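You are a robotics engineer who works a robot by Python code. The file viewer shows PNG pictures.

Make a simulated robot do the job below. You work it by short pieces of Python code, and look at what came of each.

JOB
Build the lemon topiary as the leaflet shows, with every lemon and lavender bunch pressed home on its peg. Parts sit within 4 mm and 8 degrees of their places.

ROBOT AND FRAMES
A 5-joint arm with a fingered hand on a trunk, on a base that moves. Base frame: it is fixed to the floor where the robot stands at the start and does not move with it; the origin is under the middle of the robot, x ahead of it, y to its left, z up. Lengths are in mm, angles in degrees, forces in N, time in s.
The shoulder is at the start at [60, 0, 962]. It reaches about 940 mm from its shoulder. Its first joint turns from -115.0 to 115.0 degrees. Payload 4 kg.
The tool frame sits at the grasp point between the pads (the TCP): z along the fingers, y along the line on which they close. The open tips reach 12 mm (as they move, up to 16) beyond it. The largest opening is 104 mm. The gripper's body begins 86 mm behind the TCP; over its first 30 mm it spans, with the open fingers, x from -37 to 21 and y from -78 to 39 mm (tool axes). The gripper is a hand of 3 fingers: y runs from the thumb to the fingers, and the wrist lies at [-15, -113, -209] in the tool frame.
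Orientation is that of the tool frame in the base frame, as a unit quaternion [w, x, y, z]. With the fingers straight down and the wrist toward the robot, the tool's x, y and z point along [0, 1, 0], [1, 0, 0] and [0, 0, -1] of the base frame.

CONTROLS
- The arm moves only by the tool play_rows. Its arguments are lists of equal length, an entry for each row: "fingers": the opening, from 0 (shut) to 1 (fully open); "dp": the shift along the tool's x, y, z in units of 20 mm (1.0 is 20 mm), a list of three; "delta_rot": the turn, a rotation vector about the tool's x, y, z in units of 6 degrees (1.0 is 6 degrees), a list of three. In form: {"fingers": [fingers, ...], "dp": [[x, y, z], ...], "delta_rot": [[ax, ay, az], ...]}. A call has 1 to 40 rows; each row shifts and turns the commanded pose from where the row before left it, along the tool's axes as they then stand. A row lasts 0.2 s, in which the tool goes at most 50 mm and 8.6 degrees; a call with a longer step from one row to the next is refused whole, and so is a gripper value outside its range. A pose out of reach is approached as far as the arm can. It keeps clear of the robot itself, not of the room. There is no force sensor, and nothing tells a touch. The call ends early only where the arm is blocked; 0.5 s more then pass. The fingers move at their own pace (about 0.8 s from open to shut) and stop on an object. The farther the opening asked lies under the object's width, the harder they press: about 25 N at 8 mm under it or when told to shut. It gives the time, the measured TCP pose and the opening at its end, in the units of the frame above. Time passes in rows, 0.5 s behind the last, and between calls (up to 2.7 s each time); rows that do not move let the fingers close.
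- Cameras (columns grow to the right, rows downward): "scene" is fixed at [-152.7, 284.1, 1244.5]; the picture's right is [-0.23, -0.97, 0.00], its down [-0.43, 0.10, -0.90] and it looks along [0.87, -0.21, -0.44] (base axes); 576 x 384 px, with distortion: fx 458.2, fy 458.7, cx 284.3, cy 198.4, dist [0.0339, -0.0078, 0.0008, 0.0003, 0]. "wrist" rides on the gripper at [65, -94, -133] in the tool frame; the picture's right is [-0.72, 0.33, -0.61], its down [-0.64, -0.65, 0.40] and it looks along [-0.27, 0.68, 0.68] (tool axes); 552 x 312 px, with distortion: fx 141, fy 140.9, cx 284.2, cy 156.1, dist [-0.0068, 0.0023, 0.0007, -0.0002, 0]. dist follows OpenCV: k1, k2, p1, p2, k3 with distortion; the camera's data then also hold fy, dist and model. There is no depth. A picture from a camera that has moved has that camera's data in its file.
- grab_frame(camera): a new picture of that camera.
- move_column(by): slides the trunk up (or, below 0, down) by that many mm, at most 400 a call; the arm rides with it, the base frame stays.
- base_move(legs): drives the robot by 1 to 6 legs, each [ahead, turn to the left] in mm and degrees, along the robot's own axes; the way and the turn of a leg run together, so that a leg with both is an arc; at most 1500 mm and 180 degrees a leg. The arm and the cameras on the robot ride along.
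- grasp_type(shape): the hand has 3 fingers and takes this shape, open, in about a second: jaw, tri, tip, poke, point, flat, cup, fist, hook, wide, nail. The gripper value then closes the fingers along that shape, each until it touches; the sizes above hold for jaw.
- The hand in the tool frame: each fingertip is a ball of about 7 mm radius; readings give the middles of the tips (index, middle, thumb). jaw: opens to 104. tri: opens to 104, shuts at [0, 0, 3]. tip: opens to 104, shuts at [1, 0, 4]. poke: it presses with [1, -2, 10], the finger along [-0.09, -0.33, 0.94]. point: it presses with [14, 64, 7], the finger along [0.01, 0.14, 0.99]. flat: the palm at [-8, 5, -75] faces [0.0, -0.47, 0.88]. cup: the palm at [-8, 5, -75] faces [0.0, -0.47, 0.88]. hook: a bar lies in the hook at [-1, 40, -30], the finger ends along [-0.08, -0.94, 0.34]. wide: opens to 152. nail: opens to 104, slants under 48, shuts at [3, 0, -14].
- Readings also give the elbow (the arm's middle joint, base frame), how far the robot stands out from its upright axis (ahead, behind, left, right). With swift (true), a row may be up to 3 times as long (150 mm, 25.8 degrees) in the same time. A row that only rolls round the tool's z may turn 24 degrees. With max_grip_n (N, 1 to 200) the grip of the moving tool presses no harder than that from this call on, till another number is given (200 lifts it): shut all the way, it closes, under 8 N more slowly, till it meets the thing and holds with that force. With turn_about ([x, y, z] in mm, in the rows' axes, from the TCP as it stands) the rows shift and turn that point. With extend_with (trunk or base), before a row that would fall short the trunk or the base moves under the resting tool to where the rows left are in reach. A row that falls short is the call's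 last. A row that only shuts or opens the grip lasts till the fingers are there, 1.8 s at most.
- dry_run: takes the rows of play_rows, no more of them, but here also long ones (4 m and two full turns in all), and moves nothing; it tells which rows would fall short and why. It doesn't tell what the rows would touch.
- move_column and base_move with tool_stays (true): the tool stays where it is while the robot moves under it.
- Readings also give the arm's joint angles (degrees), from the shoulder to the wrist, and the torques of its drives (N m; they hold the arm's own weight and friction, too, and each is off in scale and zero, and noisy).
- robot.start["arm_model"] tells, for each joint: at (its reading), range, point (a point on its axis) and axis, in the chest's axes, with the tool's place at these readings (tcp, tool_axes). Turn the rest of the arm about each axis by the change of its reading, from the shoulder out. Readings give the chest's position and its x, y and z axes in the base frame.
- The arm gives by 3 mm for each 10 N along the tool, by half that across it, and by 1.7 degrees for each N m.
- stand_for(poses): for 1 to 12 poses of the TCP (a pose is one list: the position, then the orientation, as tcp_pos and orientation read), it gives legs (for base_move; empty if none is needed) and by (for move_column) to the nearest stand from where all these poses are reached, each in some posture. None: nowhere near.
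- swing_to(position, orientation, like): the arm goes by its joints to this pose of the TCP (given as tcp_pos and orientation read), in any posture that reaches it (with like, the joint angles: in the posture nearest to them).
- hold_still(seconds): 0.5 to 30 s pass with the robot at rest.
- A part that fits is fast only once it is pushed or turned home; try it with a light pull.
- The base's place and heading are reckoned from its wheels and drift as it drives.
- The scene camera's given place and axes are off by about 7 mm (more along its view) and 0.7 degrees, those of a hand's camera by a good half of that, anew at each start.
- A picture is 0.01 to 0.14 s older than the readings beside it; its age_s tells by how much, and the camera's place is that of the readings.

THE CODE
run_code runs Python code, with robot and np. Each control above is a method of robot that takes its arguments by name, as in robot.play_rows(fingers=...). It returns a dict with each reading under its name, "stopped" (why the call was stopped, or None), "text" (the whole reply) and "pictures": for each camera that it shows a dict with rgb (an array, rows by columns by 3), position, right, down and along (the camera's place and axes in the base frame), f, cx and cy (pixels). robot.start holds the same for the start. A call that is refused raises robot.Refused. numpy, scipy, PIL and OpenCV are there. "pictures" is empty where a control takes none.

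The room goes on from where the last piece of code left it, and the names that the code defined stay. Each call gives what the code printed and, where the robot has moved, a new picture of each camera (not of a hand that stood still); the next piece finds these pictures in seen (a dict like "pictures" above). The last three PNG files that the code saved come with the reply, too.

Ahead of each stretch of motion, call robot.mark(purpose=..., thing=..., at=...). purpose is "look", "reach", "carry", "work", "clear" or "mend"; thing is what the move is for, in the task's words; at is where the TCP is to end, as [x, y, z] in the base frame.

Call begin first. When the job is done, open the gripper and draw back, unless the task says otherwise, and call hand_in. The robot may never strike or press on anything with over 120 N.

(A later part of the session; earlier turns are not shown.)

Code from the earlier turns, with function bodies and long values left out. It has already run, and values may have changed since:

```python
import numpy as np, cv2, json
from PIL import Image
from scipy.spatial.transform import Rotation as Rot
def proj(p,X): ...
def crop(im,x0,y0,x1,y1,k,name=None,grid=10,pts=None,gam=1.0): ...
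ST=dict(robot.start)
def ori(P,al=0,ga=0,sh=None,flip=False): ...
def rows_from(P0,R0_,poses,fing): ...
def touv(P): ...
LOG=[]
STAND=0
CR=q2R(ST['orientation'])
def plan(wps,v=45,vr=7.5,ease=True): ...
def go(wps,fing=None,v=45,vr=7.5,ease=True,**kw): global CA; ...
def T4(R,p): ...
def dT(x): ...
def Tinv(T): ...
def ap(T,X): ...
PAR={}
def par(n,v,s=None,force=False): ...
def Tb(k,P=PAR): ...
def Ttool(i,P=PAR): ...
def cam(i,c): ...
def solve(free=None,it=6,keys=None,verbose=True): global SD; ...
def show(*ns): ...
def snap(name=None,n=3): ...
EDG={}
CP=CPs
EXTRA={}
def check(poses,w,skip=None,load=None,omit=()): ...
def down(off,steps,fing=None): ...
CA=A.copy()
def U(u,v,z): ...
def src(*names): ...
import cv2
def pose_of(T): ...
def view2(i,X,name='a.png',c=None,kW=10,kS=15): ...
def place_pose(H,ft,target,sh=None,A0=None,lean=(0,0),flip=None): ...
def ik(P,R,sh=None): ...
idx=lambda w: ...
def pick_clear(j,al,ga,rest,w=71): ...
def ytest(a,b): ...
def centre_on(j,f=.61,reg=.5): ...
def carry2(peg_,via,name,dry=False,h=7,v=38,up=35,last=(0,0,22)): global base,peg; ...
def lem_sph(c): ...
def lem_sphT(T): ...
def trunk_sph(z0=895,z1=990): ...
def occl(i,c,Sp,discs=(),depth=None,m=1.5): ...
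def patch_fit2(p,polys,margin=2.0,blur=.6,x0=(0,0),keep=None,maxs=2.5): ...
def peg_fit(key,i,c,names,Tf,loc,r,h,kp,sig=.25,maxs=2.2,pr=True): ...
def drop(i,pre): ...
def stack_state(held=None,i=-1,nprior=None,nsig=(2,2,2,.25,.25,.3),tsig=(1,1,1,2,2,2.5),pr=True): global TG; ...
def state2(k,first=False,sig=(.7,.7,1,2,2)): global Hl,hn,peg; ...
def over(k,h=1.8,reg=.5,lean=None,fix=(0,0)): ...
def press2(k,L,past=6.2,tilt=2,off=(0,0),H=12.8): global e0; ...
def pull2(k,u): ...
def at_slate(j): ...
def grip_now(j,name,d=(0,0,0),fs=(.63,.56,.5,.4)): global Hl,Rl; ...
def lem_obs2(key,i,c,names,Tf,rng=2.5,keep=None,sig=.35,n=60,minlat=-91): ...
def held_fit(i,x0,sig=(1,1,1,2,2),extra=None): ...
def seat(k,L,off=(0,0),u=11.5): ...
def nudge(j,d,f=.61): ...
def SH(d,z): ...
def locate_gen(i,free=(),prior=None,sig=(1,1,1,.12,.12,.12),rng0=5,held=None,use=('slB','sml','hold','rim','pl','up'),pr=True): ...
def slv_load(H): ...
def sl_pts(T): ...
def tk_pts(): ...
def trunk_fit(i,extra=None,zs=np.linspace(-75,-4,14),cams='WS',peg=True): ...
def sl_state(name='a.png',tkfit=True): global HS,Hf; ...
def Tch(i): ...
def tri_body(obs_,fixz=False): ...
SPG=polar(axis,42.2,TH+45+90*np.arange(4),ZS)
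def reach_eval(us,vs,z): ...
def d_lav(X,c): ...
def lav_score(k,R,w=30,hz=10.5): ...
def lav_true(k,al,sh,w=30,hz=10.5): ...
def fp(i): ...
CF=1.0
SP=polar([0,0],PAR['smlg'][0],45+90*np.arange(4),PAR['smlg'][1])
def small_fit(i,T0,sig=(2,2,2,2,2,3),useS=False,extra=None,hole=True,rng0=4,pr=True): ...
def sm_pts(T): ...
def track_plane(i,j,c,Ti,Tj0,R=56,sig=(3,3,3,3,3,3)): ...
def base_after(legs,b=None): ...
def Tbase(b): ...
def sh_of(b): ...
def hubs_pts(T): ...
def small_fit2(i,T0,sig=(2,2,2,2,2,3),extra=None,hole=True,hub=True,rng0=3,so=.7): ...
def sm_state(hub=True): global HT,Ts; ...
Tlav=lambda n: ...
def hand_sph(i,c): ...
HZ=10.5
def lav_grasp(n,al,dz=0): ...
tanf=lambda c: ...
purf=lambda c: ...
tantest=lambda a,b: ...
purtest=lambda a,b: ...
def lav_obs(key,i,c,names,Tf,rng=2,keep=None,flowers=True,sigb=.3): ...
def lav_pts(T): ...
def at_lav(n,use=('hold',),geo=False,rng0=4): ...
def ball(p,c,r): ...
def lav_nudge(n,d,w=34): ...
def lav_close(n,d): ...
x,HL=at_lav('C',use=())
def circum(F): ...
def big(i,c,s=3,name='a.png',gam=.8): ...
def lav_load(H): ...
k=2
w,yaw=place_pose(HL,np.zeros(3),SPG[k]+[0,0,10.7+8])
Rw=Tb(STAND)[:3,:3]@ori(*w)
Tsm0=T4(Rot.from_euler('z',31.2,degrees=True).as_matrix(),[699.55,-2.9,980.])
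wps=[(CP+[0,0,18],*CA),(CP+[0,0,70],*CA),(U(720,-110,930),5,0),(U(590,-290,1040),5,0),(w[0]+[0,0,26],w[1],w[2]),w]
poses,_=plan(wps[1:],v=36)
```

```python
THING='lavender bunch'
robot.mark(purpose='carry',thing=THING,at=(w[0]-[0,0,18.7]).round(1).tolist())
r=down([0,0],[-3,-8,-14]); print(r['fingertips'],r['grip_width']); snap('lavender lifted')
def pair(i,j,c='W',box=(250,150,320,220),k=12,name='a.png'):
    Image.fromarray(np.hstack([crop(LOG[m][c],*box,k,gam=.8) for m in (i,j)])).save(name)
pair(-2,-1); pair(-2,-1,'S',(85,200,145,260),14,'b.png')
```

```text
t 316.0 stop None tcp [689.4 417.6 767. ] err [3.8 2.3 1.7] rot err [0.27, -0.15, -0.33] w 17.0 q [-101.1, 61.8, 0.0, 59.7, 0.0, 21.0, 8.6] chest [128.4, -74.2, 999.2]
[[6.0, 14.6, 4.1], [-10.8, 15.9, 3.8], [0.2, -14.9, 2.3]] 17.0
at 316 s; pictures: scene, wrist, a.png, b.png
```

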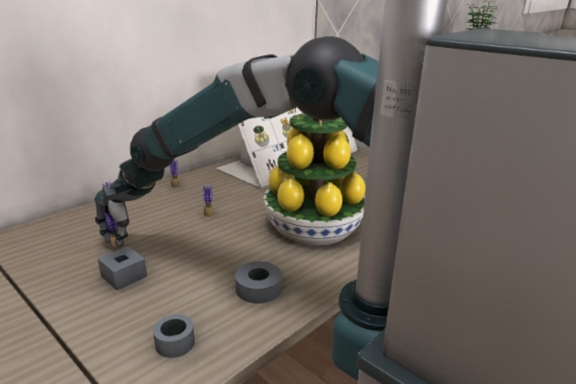

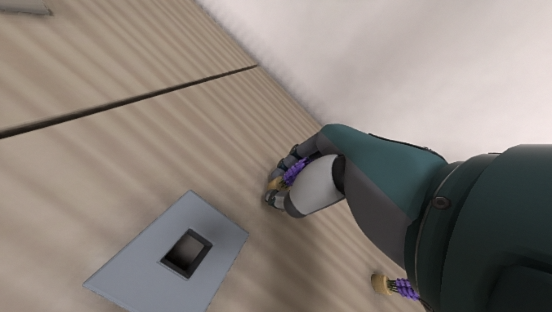

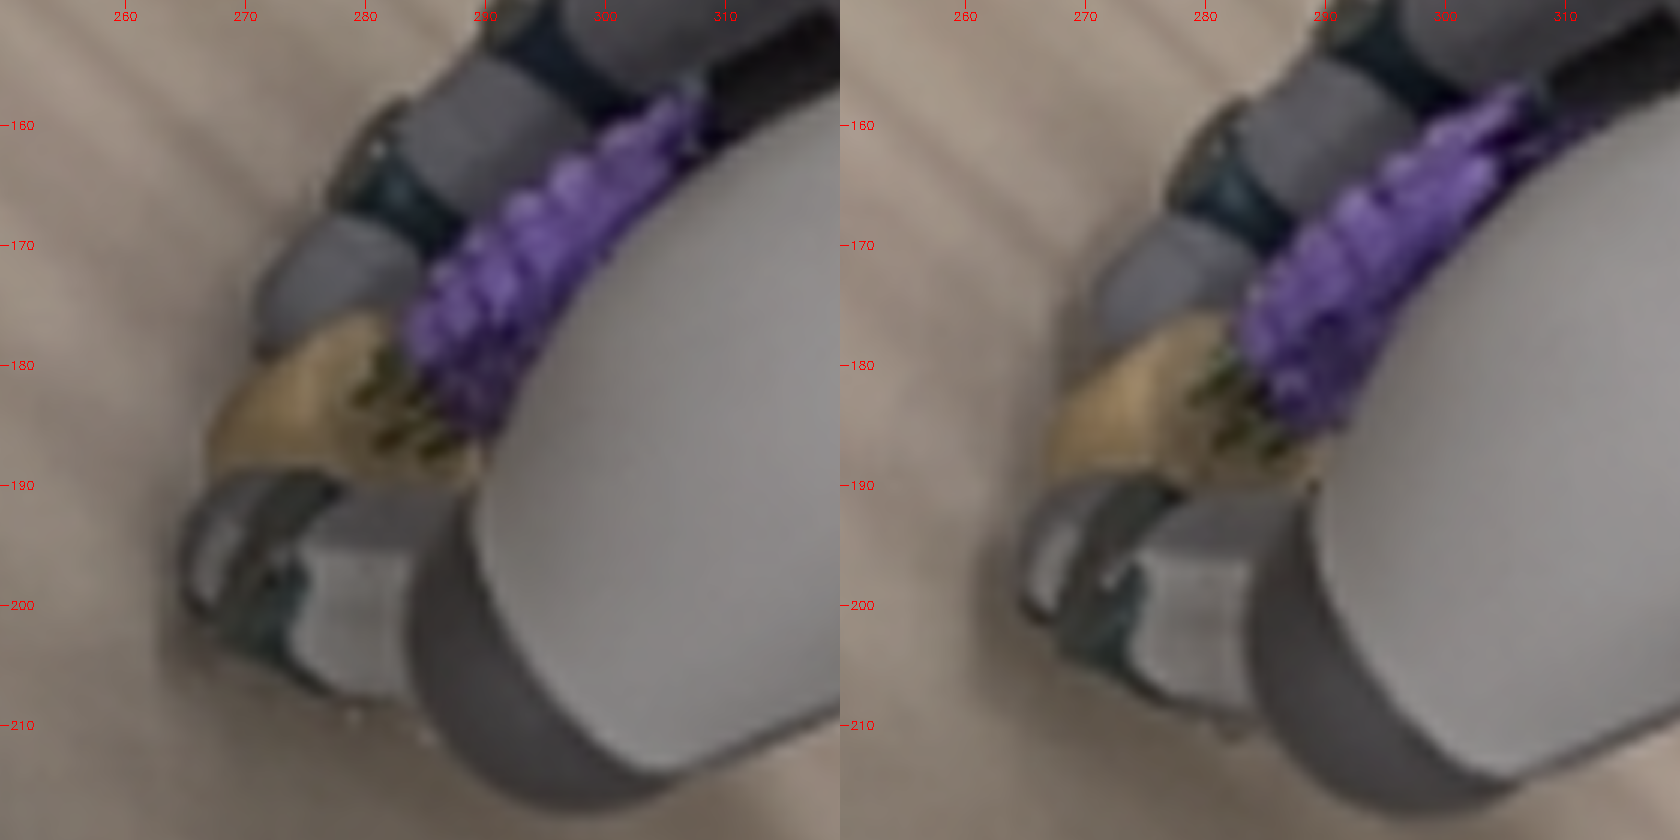

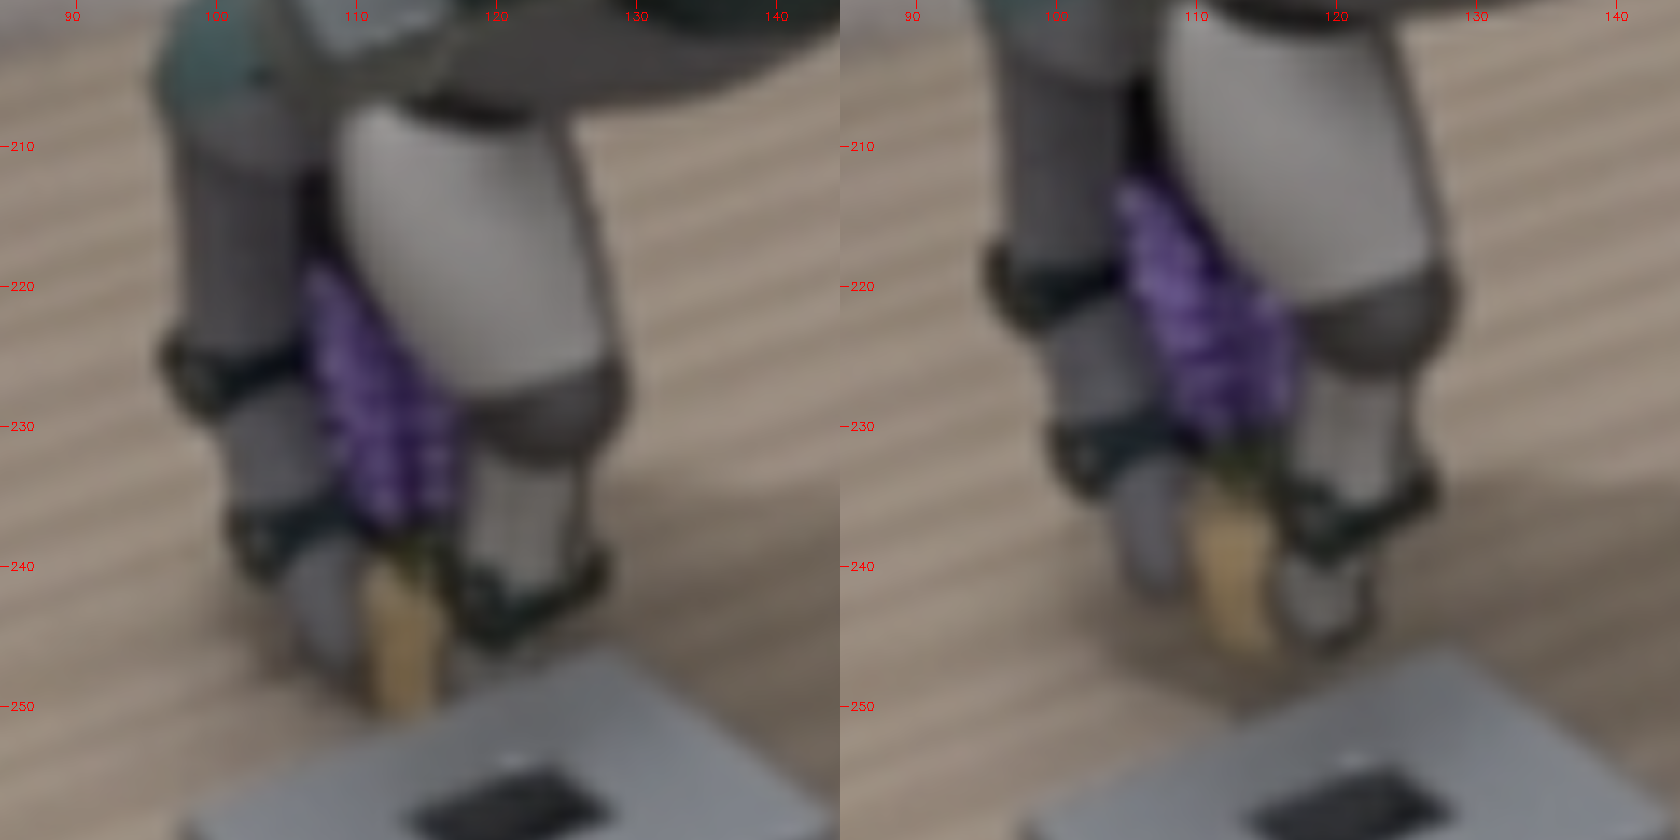

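```python
print(circum(np.array(ST['fingertips'])))
snap('lavender lifted 2'); print(LOG[-1]['st']['t'],LOG[-1]['st']['fingertips'])
pair(-2,-1); pair(-2,-1,'S',(85,200,145,260),14,'b.png')
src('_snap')
```

```text
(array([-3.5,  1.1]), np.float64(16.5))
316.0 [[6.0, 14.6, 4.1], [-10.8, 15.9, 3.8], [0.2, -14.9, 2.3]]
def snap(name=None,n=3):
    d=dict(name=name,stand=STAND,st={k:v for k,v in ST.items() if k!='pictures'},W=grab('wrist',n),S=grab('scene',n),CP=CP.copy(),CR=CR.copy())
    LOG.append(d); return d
at 316 s; pictures: a.png, b.png
```

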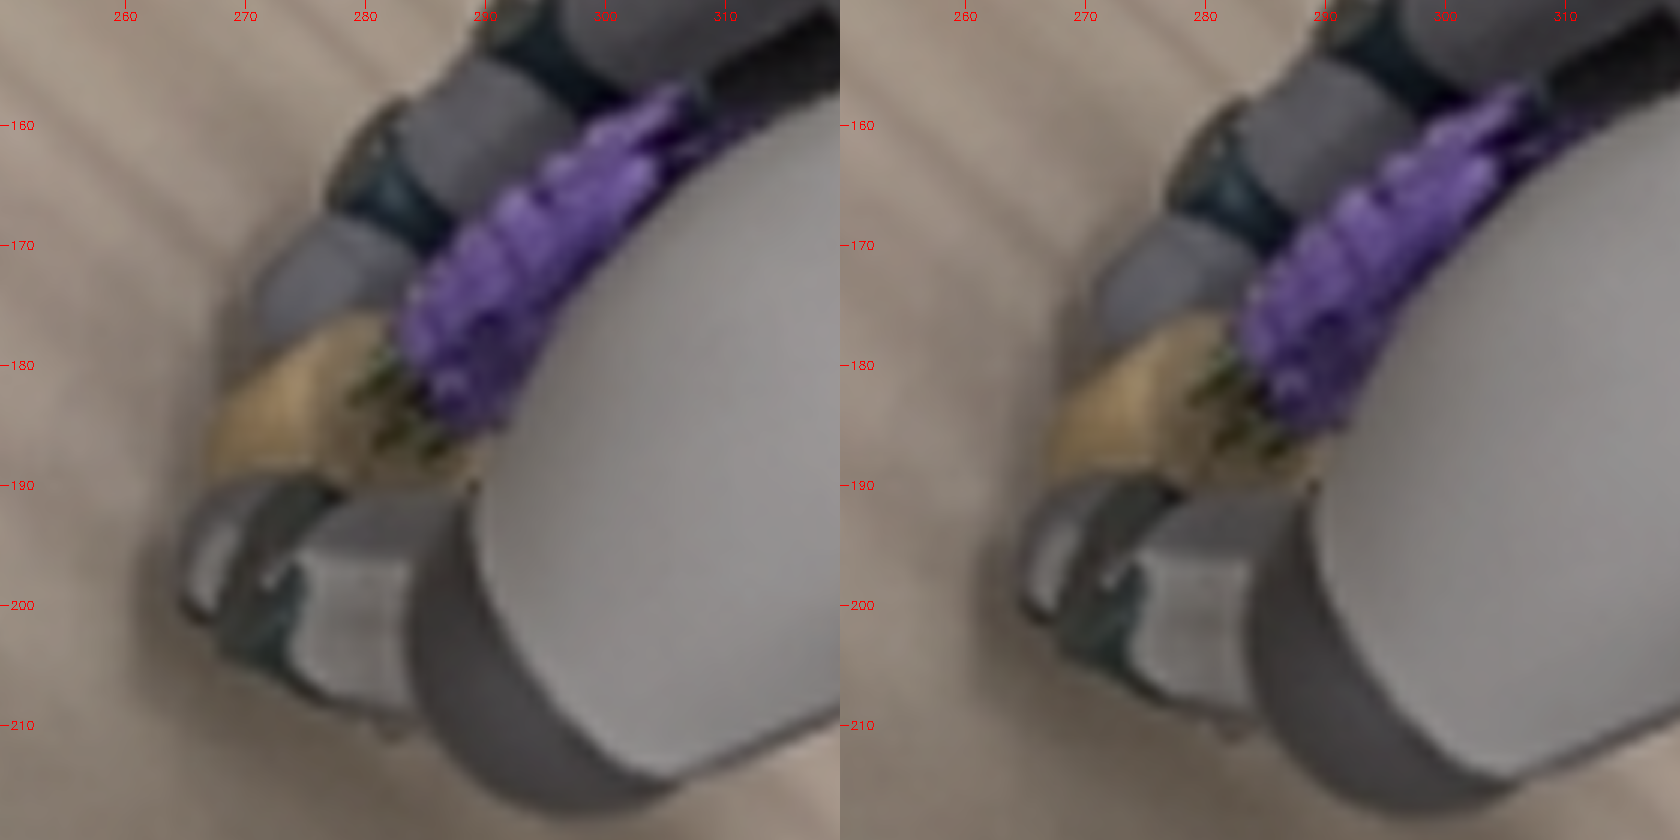

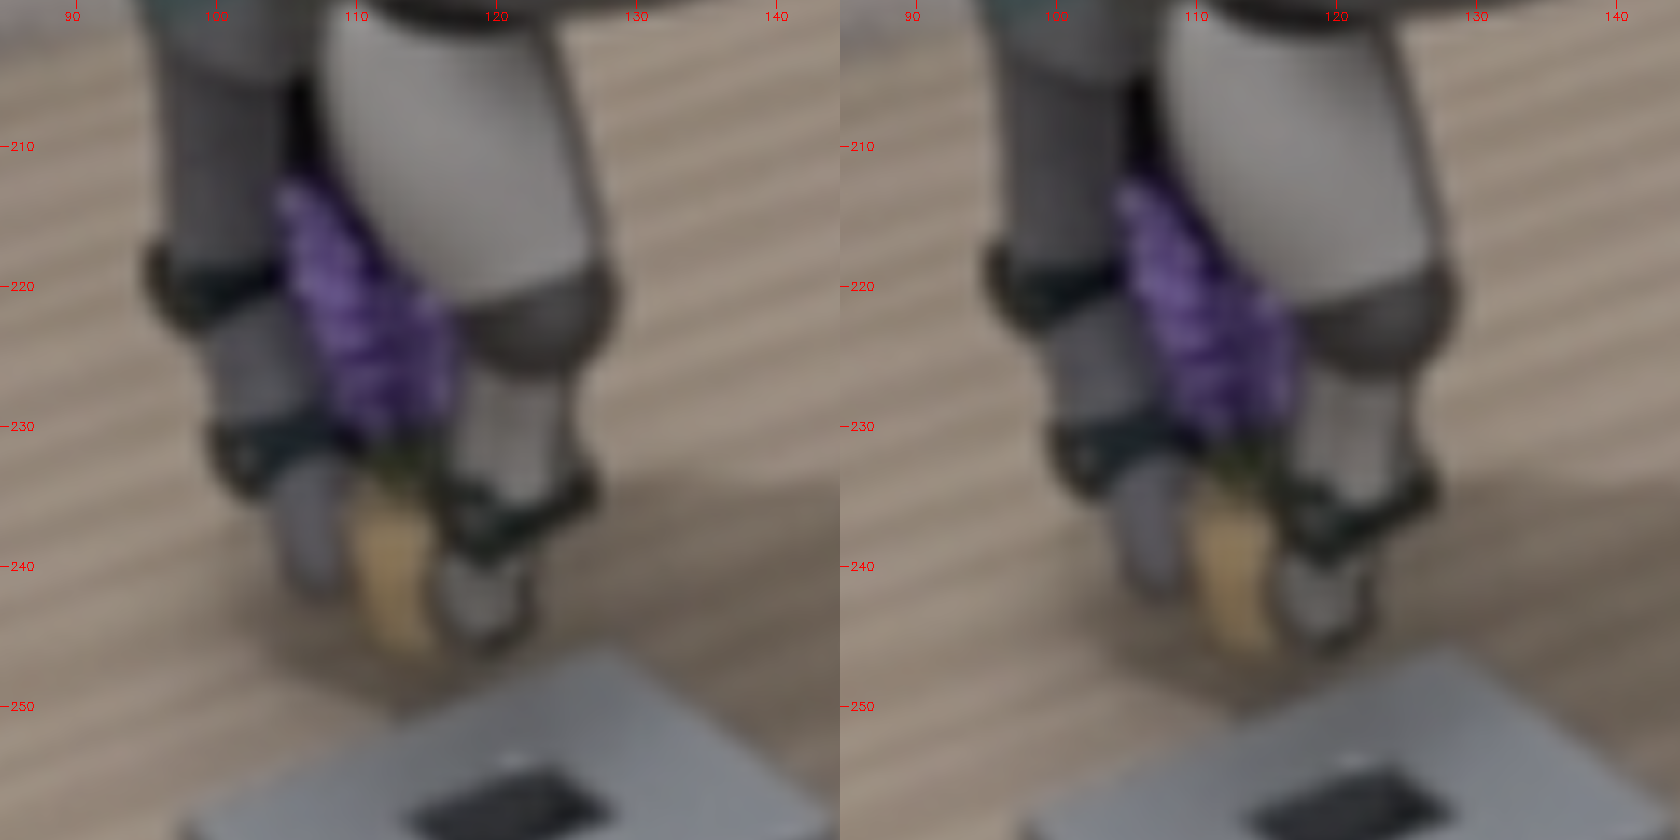

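```python
LOG.pop(); 
for key in list(PAR):
    if key in ('n%d'%len(LOG),): print('stale',key)
wps=[(CP+[0,0,56],*CA),(U(720,-110,930),5,0),(U(590,-290,1042),5,0),(w[0]+[0,0,28],w[1],w[2]),(w[0]+[0,0,2],w[1],w[2])]
r=go(wps,v=34); print(r['fingertips']); base=np.array(r['joint torques']); snap('lavender C over peg')
big(-1,'W',3,'a.png'); pair(-2,-1,name='b.png')
```

```text
stale n151
t 320.4 stop None tcp [ 689.   -33.3 1016.4] err [-0.7  1.6  0.5] rot err [0.29, -0.2, -0.24] w 13.5 q [-64.4, 7.0, 0.0, 107.0, 0.0, 28.2, 8.9] chest [128.3, -74.3, 999.2]
[[6.0, 14.6, 4.1], [-11.2, 14.8, 4.0], [-0.2, -16.0, 3.4]]
at 320 s; pictures: scene, wrist, a.png, b.png
```

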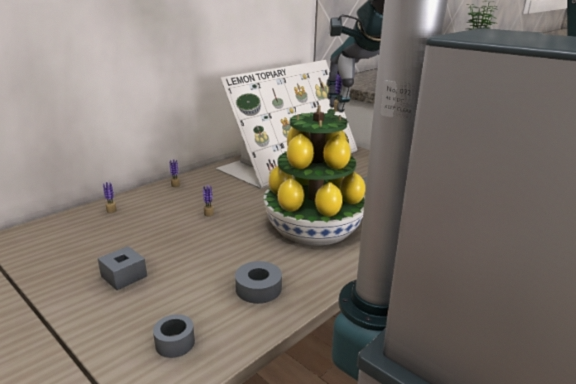

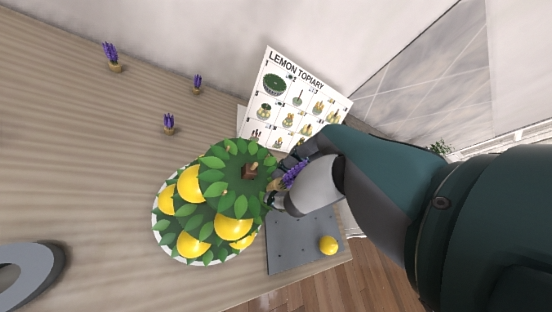

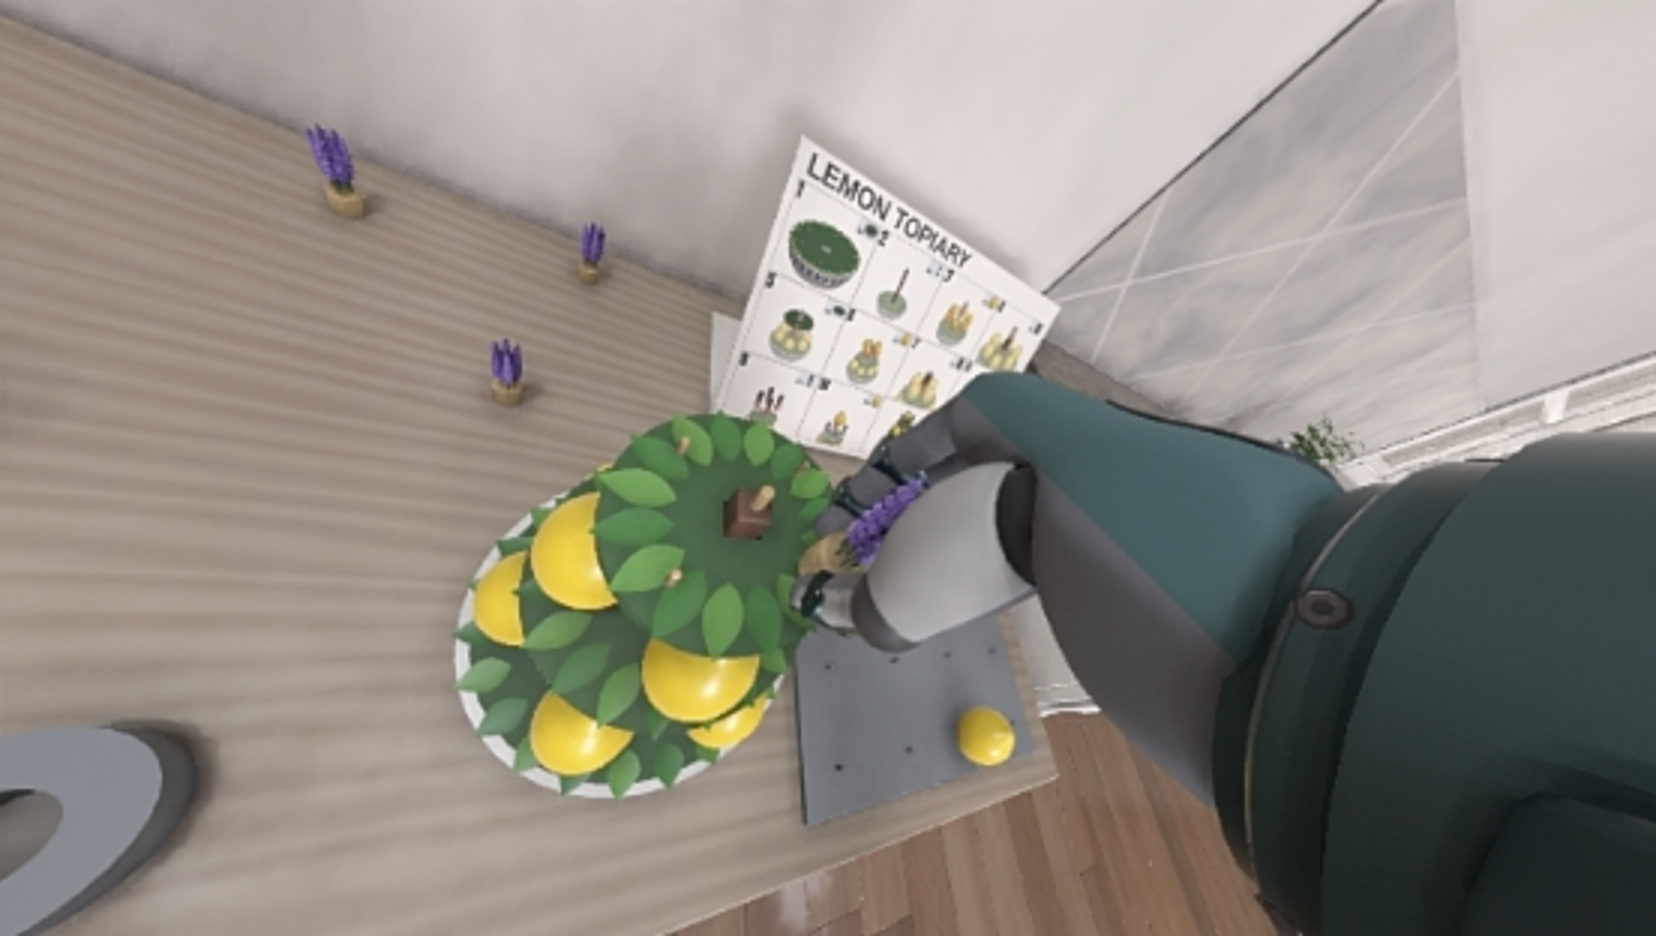

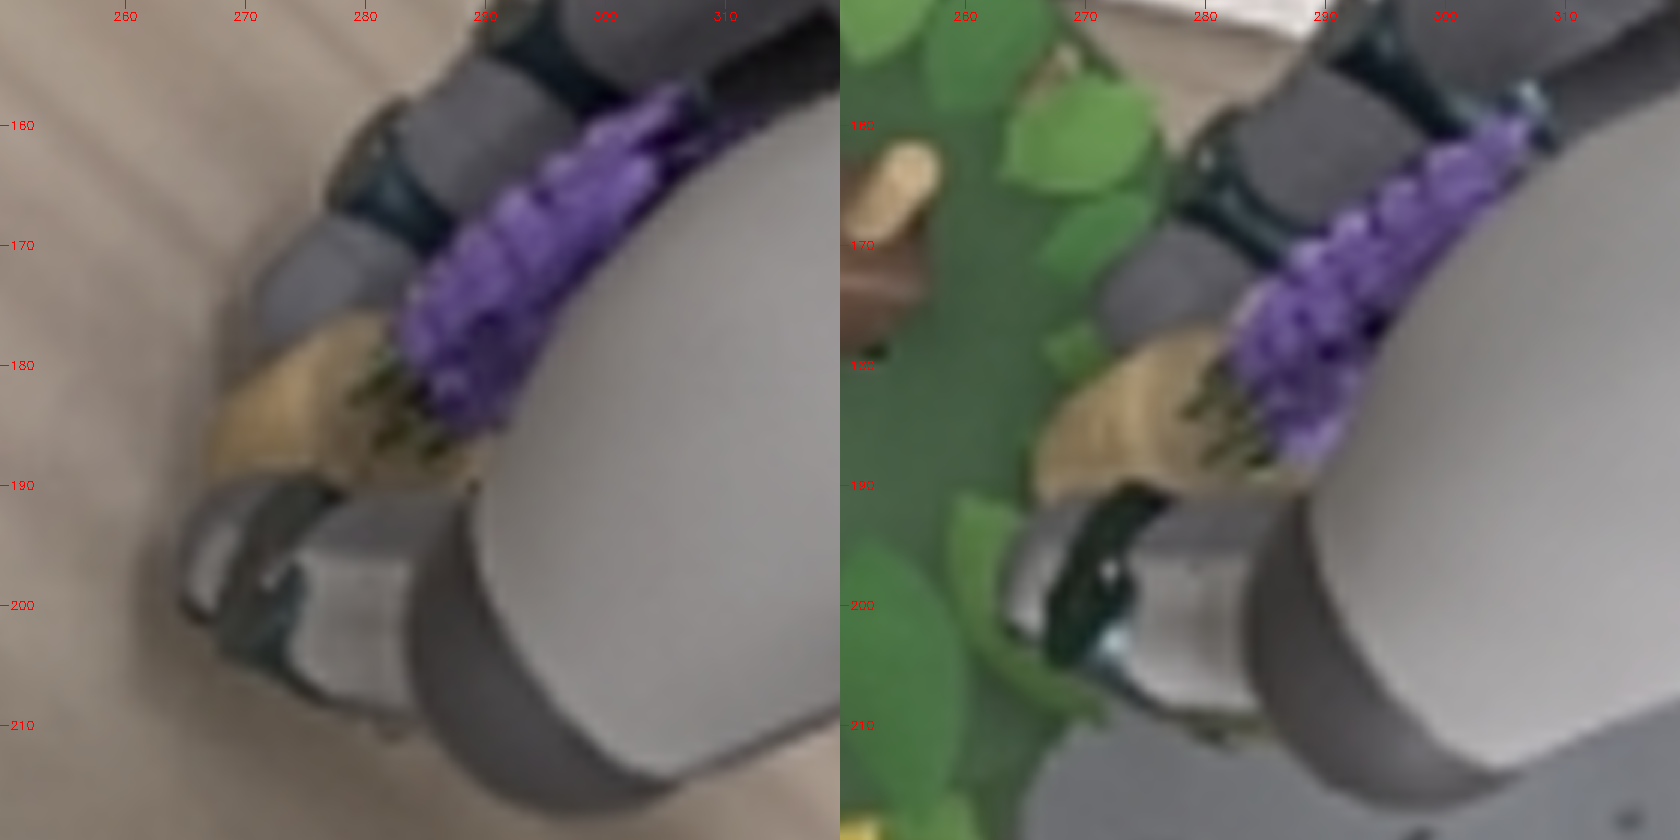

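```python
i=len(LOG)-1
print(i,PAR['n143'],PAR['n142'],PAR['n141'])
TSM=Tsm0.copy()
DISCS=lambda i:[(TSM,58,8)]
def lav_sph(T): return np.array([np.r_[ap(T,[0,0,z]),r] for z,r in((5,11),(12,11.5),(22,6),(30,9),(38,11),(46,11),(54,11),(62,10))])
LAVS={}
locate_gen(i,prior=np.zeros(6),sig=(2,2,2,.25,.25,.3),use=('rim','pl','up'),held=lambda i:lav_sph(Ttool(i)@HL))
TSM=small_fit2(i,Tsm0,sig=(2,2,1.5,1.5,1.5,3),hub=False,hole=False,extra=np.vstack([lav_sph(Ttool(i)@HL),trunk_sph()]))
print(pose_of(TSM))
T=Ttool(i)@HL
view2(i,np.vstack([sm_pts(TSM),lav_pts(T)]),c=ap(TSM,[0,0,10]),kW=8,kS=11)
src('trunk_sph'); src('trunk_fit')
```

```text
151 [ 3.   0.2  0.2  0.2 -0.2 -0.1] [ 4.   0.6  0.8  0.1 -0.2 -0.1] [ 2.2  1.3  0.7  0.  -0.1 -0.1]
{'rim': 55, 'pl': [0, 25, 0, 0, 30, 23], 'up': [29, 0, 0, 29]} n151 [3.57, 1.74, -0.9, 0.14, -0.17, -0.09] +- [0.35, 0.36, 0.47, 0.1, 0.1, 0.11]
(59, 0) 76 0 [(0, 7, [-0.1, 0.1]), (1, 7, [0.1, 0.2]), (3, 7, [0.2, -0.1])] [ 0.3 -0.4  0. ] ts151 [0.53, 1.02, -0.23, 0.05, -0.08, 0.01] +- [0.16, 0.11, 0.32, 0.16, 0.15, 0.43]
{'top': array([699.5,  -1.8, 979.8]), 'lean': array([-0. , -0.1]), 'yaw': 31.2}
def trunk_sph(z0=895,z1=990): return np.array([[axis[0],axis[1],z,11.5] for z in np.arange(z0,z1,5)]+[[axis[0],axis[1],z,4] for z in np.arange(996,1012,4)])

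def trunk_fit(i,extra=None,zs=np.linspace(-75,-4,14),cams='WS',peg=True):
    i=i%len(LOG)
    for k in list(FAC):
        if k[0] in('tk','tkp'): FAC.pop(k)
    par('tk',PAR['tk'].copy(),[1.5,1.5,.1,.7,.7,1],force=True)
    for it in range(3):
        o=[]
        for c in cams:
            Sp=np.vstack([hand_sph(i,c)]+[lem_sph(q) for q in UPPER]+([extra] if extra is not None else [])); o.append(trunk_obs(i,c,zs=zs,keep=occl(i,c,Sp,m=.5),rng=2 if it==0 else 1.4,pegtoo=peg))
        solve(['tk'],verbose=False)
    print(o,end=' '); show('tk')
at 320 s; pictures: a.png
```

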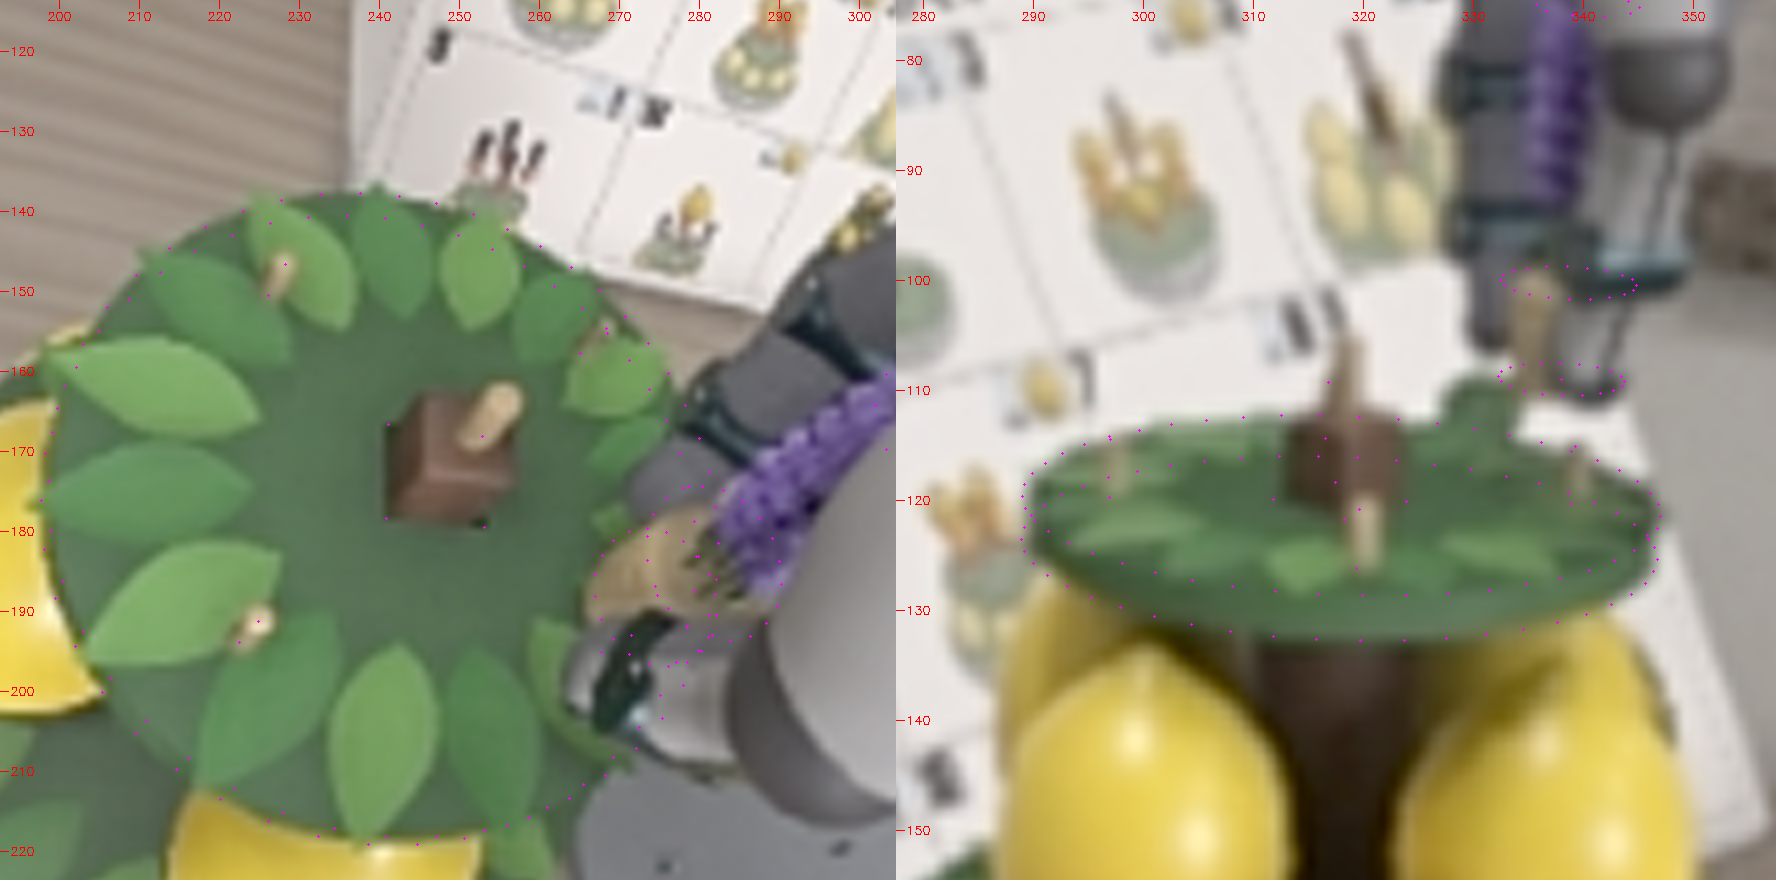

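```python
def lav_view(i,T,extra=None,name='a.png',kW=16,kS=22,E=True,z=12):
    o=[]
    for c,k in(('W',kW),('S',kS)):
        p=cam(i,c); q=proj(p,ap(T,[0,0,z]))[0].astype(int); hw=450//k; X=lav_pts(T) if extra is None else np.vstack([lav_pts(T),extra])
        im=crop(p,q[0]-hw,q[1]-hw,q[0]+hw,q[1]+hw,k,pts=proj(p,X),gam=.7)
        if E:
            for key,e in EDG.items():
                if key[0][:2]=='lh' and key[1]==i%len(LOG) and key[2]==c:
                    for u,v in e: cv2.circle(im,(int((u-q[0]+hw)*k+(k-1)/2),int((v-q[1]+hw)*k+(k-1)/2)),2,(0,255,255),-1)
        o.append(im[:860])
    Image.fromarray(np.hstack(o)).save(name)
def lav_held(i,H0,sig=(1.5,1.5,1,2.5,2.5),cams='WS',m=-1.,so=None,pr=True):
    """H: bunch's bottom frame in the tool; turned about the grasp height"""
    i=i%len(LOG); n='lh%d'%i; par(n,np.zeros(6),list(sig)+[.01],force=True); G=T4(np.eye(3),[0,0,HZ]); so=PAR['so'].copy() if so is None else so
    par('so2',so,[.7]*3,force=True); Tt=Ttool(i)
    Hf=lambda P:H0@G@dT(P[n])@Tinv(G); Tf={'W':lambda P:Tt@Hf(P),'S':lambda P:T4(np.eye(3),P['so2'])@Tt@Hf(P)}
    for it in range(4):
        o=[lav_obs('lh',i,c,[n]+(['so2'] if c=='S' else []),Tf[c],rng=(3 if c=='W' else 1.8) if it==0 else 1.4,keep=occl(i,c,hand_sph(i,c),m=m),sigb=.3) for c in cams]
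        solve([n,'so2'],verbose=False)
    H=Hf(PAR)
    if pr: print(o,PAR['so2'],end=' '); show(n); print('grasp point in tool',ap(H,[0,0,HZ]),'axis',np.degrees(H[:2,2]),'tips',circum(np.array(LOG[i]['st']['fingertips'])))
    lav_view(i,Tt@H,ap(TSM,SP)); drop(i,'lh'); return H
H1=lav_held(-1,HL); print(np.degrees(HL[:2,2]))
T=Ttool(i)@H1; print(ap(T,[0,0,0])-ap(TSM,SP[2]),np.degrees(T[:2,2]))
```

```text
[(8, 0, 7), (9, 2, 8)] [-0.2 -1.6 -0.1] lh151 [-2.12, -0.32, -0.9, -1.45, 1.69, -0.0] +- [0.64, 0.24, 0.67, 0.78, 2.09, 0.01]
grasp point in tool [-4.2  1.3  5.2] axis [5.3 2.4] tips (array([-2.8,  0.4]), np.float64(16.6))
[5.1 0.2]
[-0.4  3.8 11.1] [ 2.2 -0. ]
at 320 s; pictures: a.png
```

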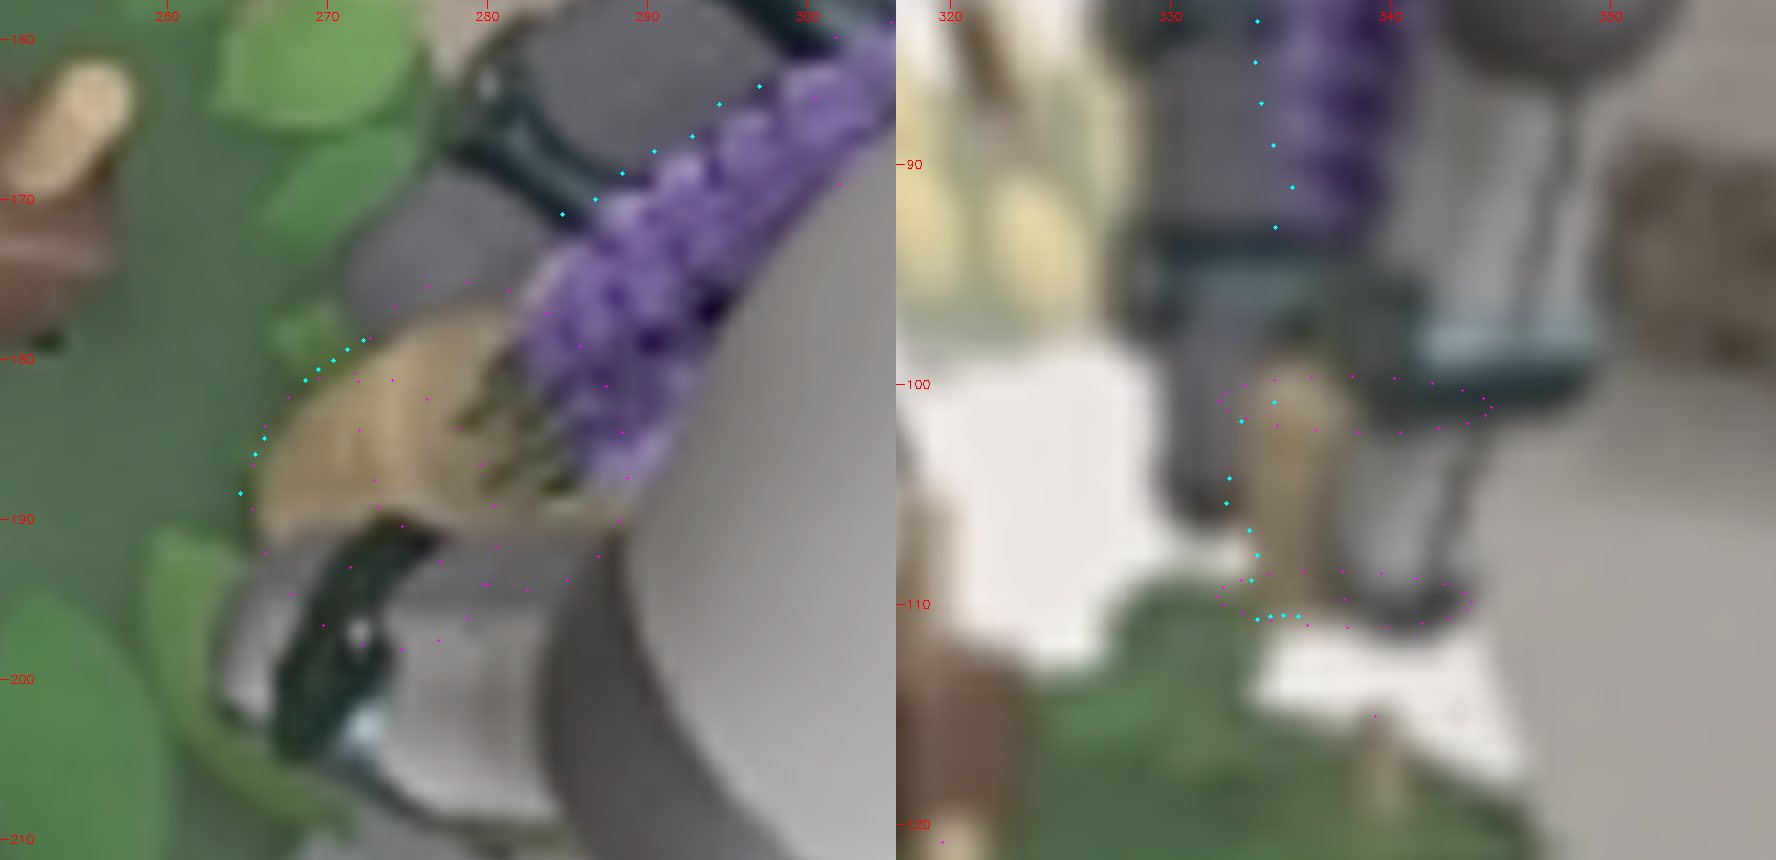

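```python
o=[]
for j in (144,148):
    o.append(crop(LOG[j]['W'],255,165,300,210,20,gam=.8))
Image.fromarray(np.hstack(o)).save('a.png')
o=[]
for j,b in ((150,(372,272,402,302)),(151,(100,48,130,78))):
    o.append(crop(LOG[j]['W'],*b,30,gam=.8))
Image.fromarray(np.hstack(o)).save('b.png')
o=[]
for b in ((98,191,122,215),(197,194,221,218)):
    o.append(crop(LOG[151]['S'],*b,38,gam=.8))
Image.fromarray(np.hstack(o)).save('c.png')
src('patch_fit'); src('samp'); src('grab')
```

```text
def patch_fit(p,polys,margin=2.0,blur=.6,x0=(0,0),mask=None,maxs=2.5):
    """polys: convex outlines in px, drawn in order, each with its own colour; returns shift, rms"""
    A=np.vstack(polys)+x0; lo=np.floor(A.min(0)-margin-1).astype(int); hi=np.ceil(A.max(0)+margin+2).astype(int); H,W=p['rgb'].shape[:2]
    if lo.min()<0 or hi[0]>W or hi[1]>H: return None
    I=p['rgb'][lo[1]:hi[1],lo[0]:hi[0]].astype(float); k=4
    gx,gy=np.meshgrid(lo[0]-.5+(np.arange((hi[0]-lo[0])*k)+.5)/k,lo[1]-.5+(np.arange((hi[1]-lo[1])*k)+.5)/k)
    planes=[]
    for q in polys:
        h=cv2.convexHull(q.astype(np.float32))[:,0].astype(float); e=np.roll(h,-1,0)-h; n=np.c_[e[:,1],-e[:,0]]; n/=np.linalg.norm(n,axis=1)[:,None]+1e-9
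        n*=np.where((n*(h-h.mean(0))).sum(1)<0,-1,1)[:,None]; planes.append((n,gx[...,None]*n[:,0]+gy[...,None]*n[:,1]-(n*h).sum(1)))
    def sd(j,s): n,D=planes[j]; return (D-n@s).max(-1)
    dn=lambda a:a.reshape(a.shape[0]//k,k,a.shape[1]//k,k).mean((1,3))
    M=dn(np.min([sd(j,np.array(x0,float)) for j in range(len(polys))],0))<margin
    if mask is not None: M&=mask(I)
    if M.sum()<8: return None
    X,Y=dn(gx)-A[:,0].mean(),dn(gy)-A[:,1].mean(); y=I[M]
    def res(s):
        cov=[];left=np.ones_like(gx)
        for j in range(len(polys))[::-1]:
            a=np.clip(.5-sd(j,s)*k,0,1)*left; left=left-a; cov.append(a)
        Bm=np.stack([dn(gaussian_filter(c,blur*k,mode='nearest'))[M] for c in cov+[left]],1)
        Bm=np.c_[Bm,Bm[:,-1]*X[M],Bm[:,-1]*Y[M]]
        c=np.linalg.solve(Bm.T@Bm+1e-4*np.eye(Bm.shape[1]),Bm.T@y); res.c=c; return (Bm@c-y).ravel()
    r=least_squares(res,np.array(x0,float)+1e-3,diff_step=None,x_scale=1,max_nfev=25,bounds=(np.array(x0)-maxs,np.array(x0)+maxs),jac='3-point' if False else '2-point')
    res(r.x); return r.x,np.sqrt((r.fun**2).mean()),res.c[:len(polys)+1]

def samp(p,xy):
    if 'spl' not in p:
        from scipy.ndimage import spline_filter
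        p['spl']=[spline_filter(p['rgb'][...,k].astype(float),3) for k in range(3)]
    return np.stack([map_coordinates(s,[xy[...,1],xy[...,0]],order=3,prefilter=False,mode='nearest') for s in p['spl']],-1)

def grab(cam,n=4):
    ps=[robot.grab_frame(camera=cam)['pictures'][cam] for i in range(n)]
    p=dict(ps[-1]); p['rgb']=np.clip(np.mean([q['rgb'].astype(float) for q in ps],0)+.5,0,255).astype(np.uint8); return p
at 320 s; pictures: a.png, b.png, c.png
```

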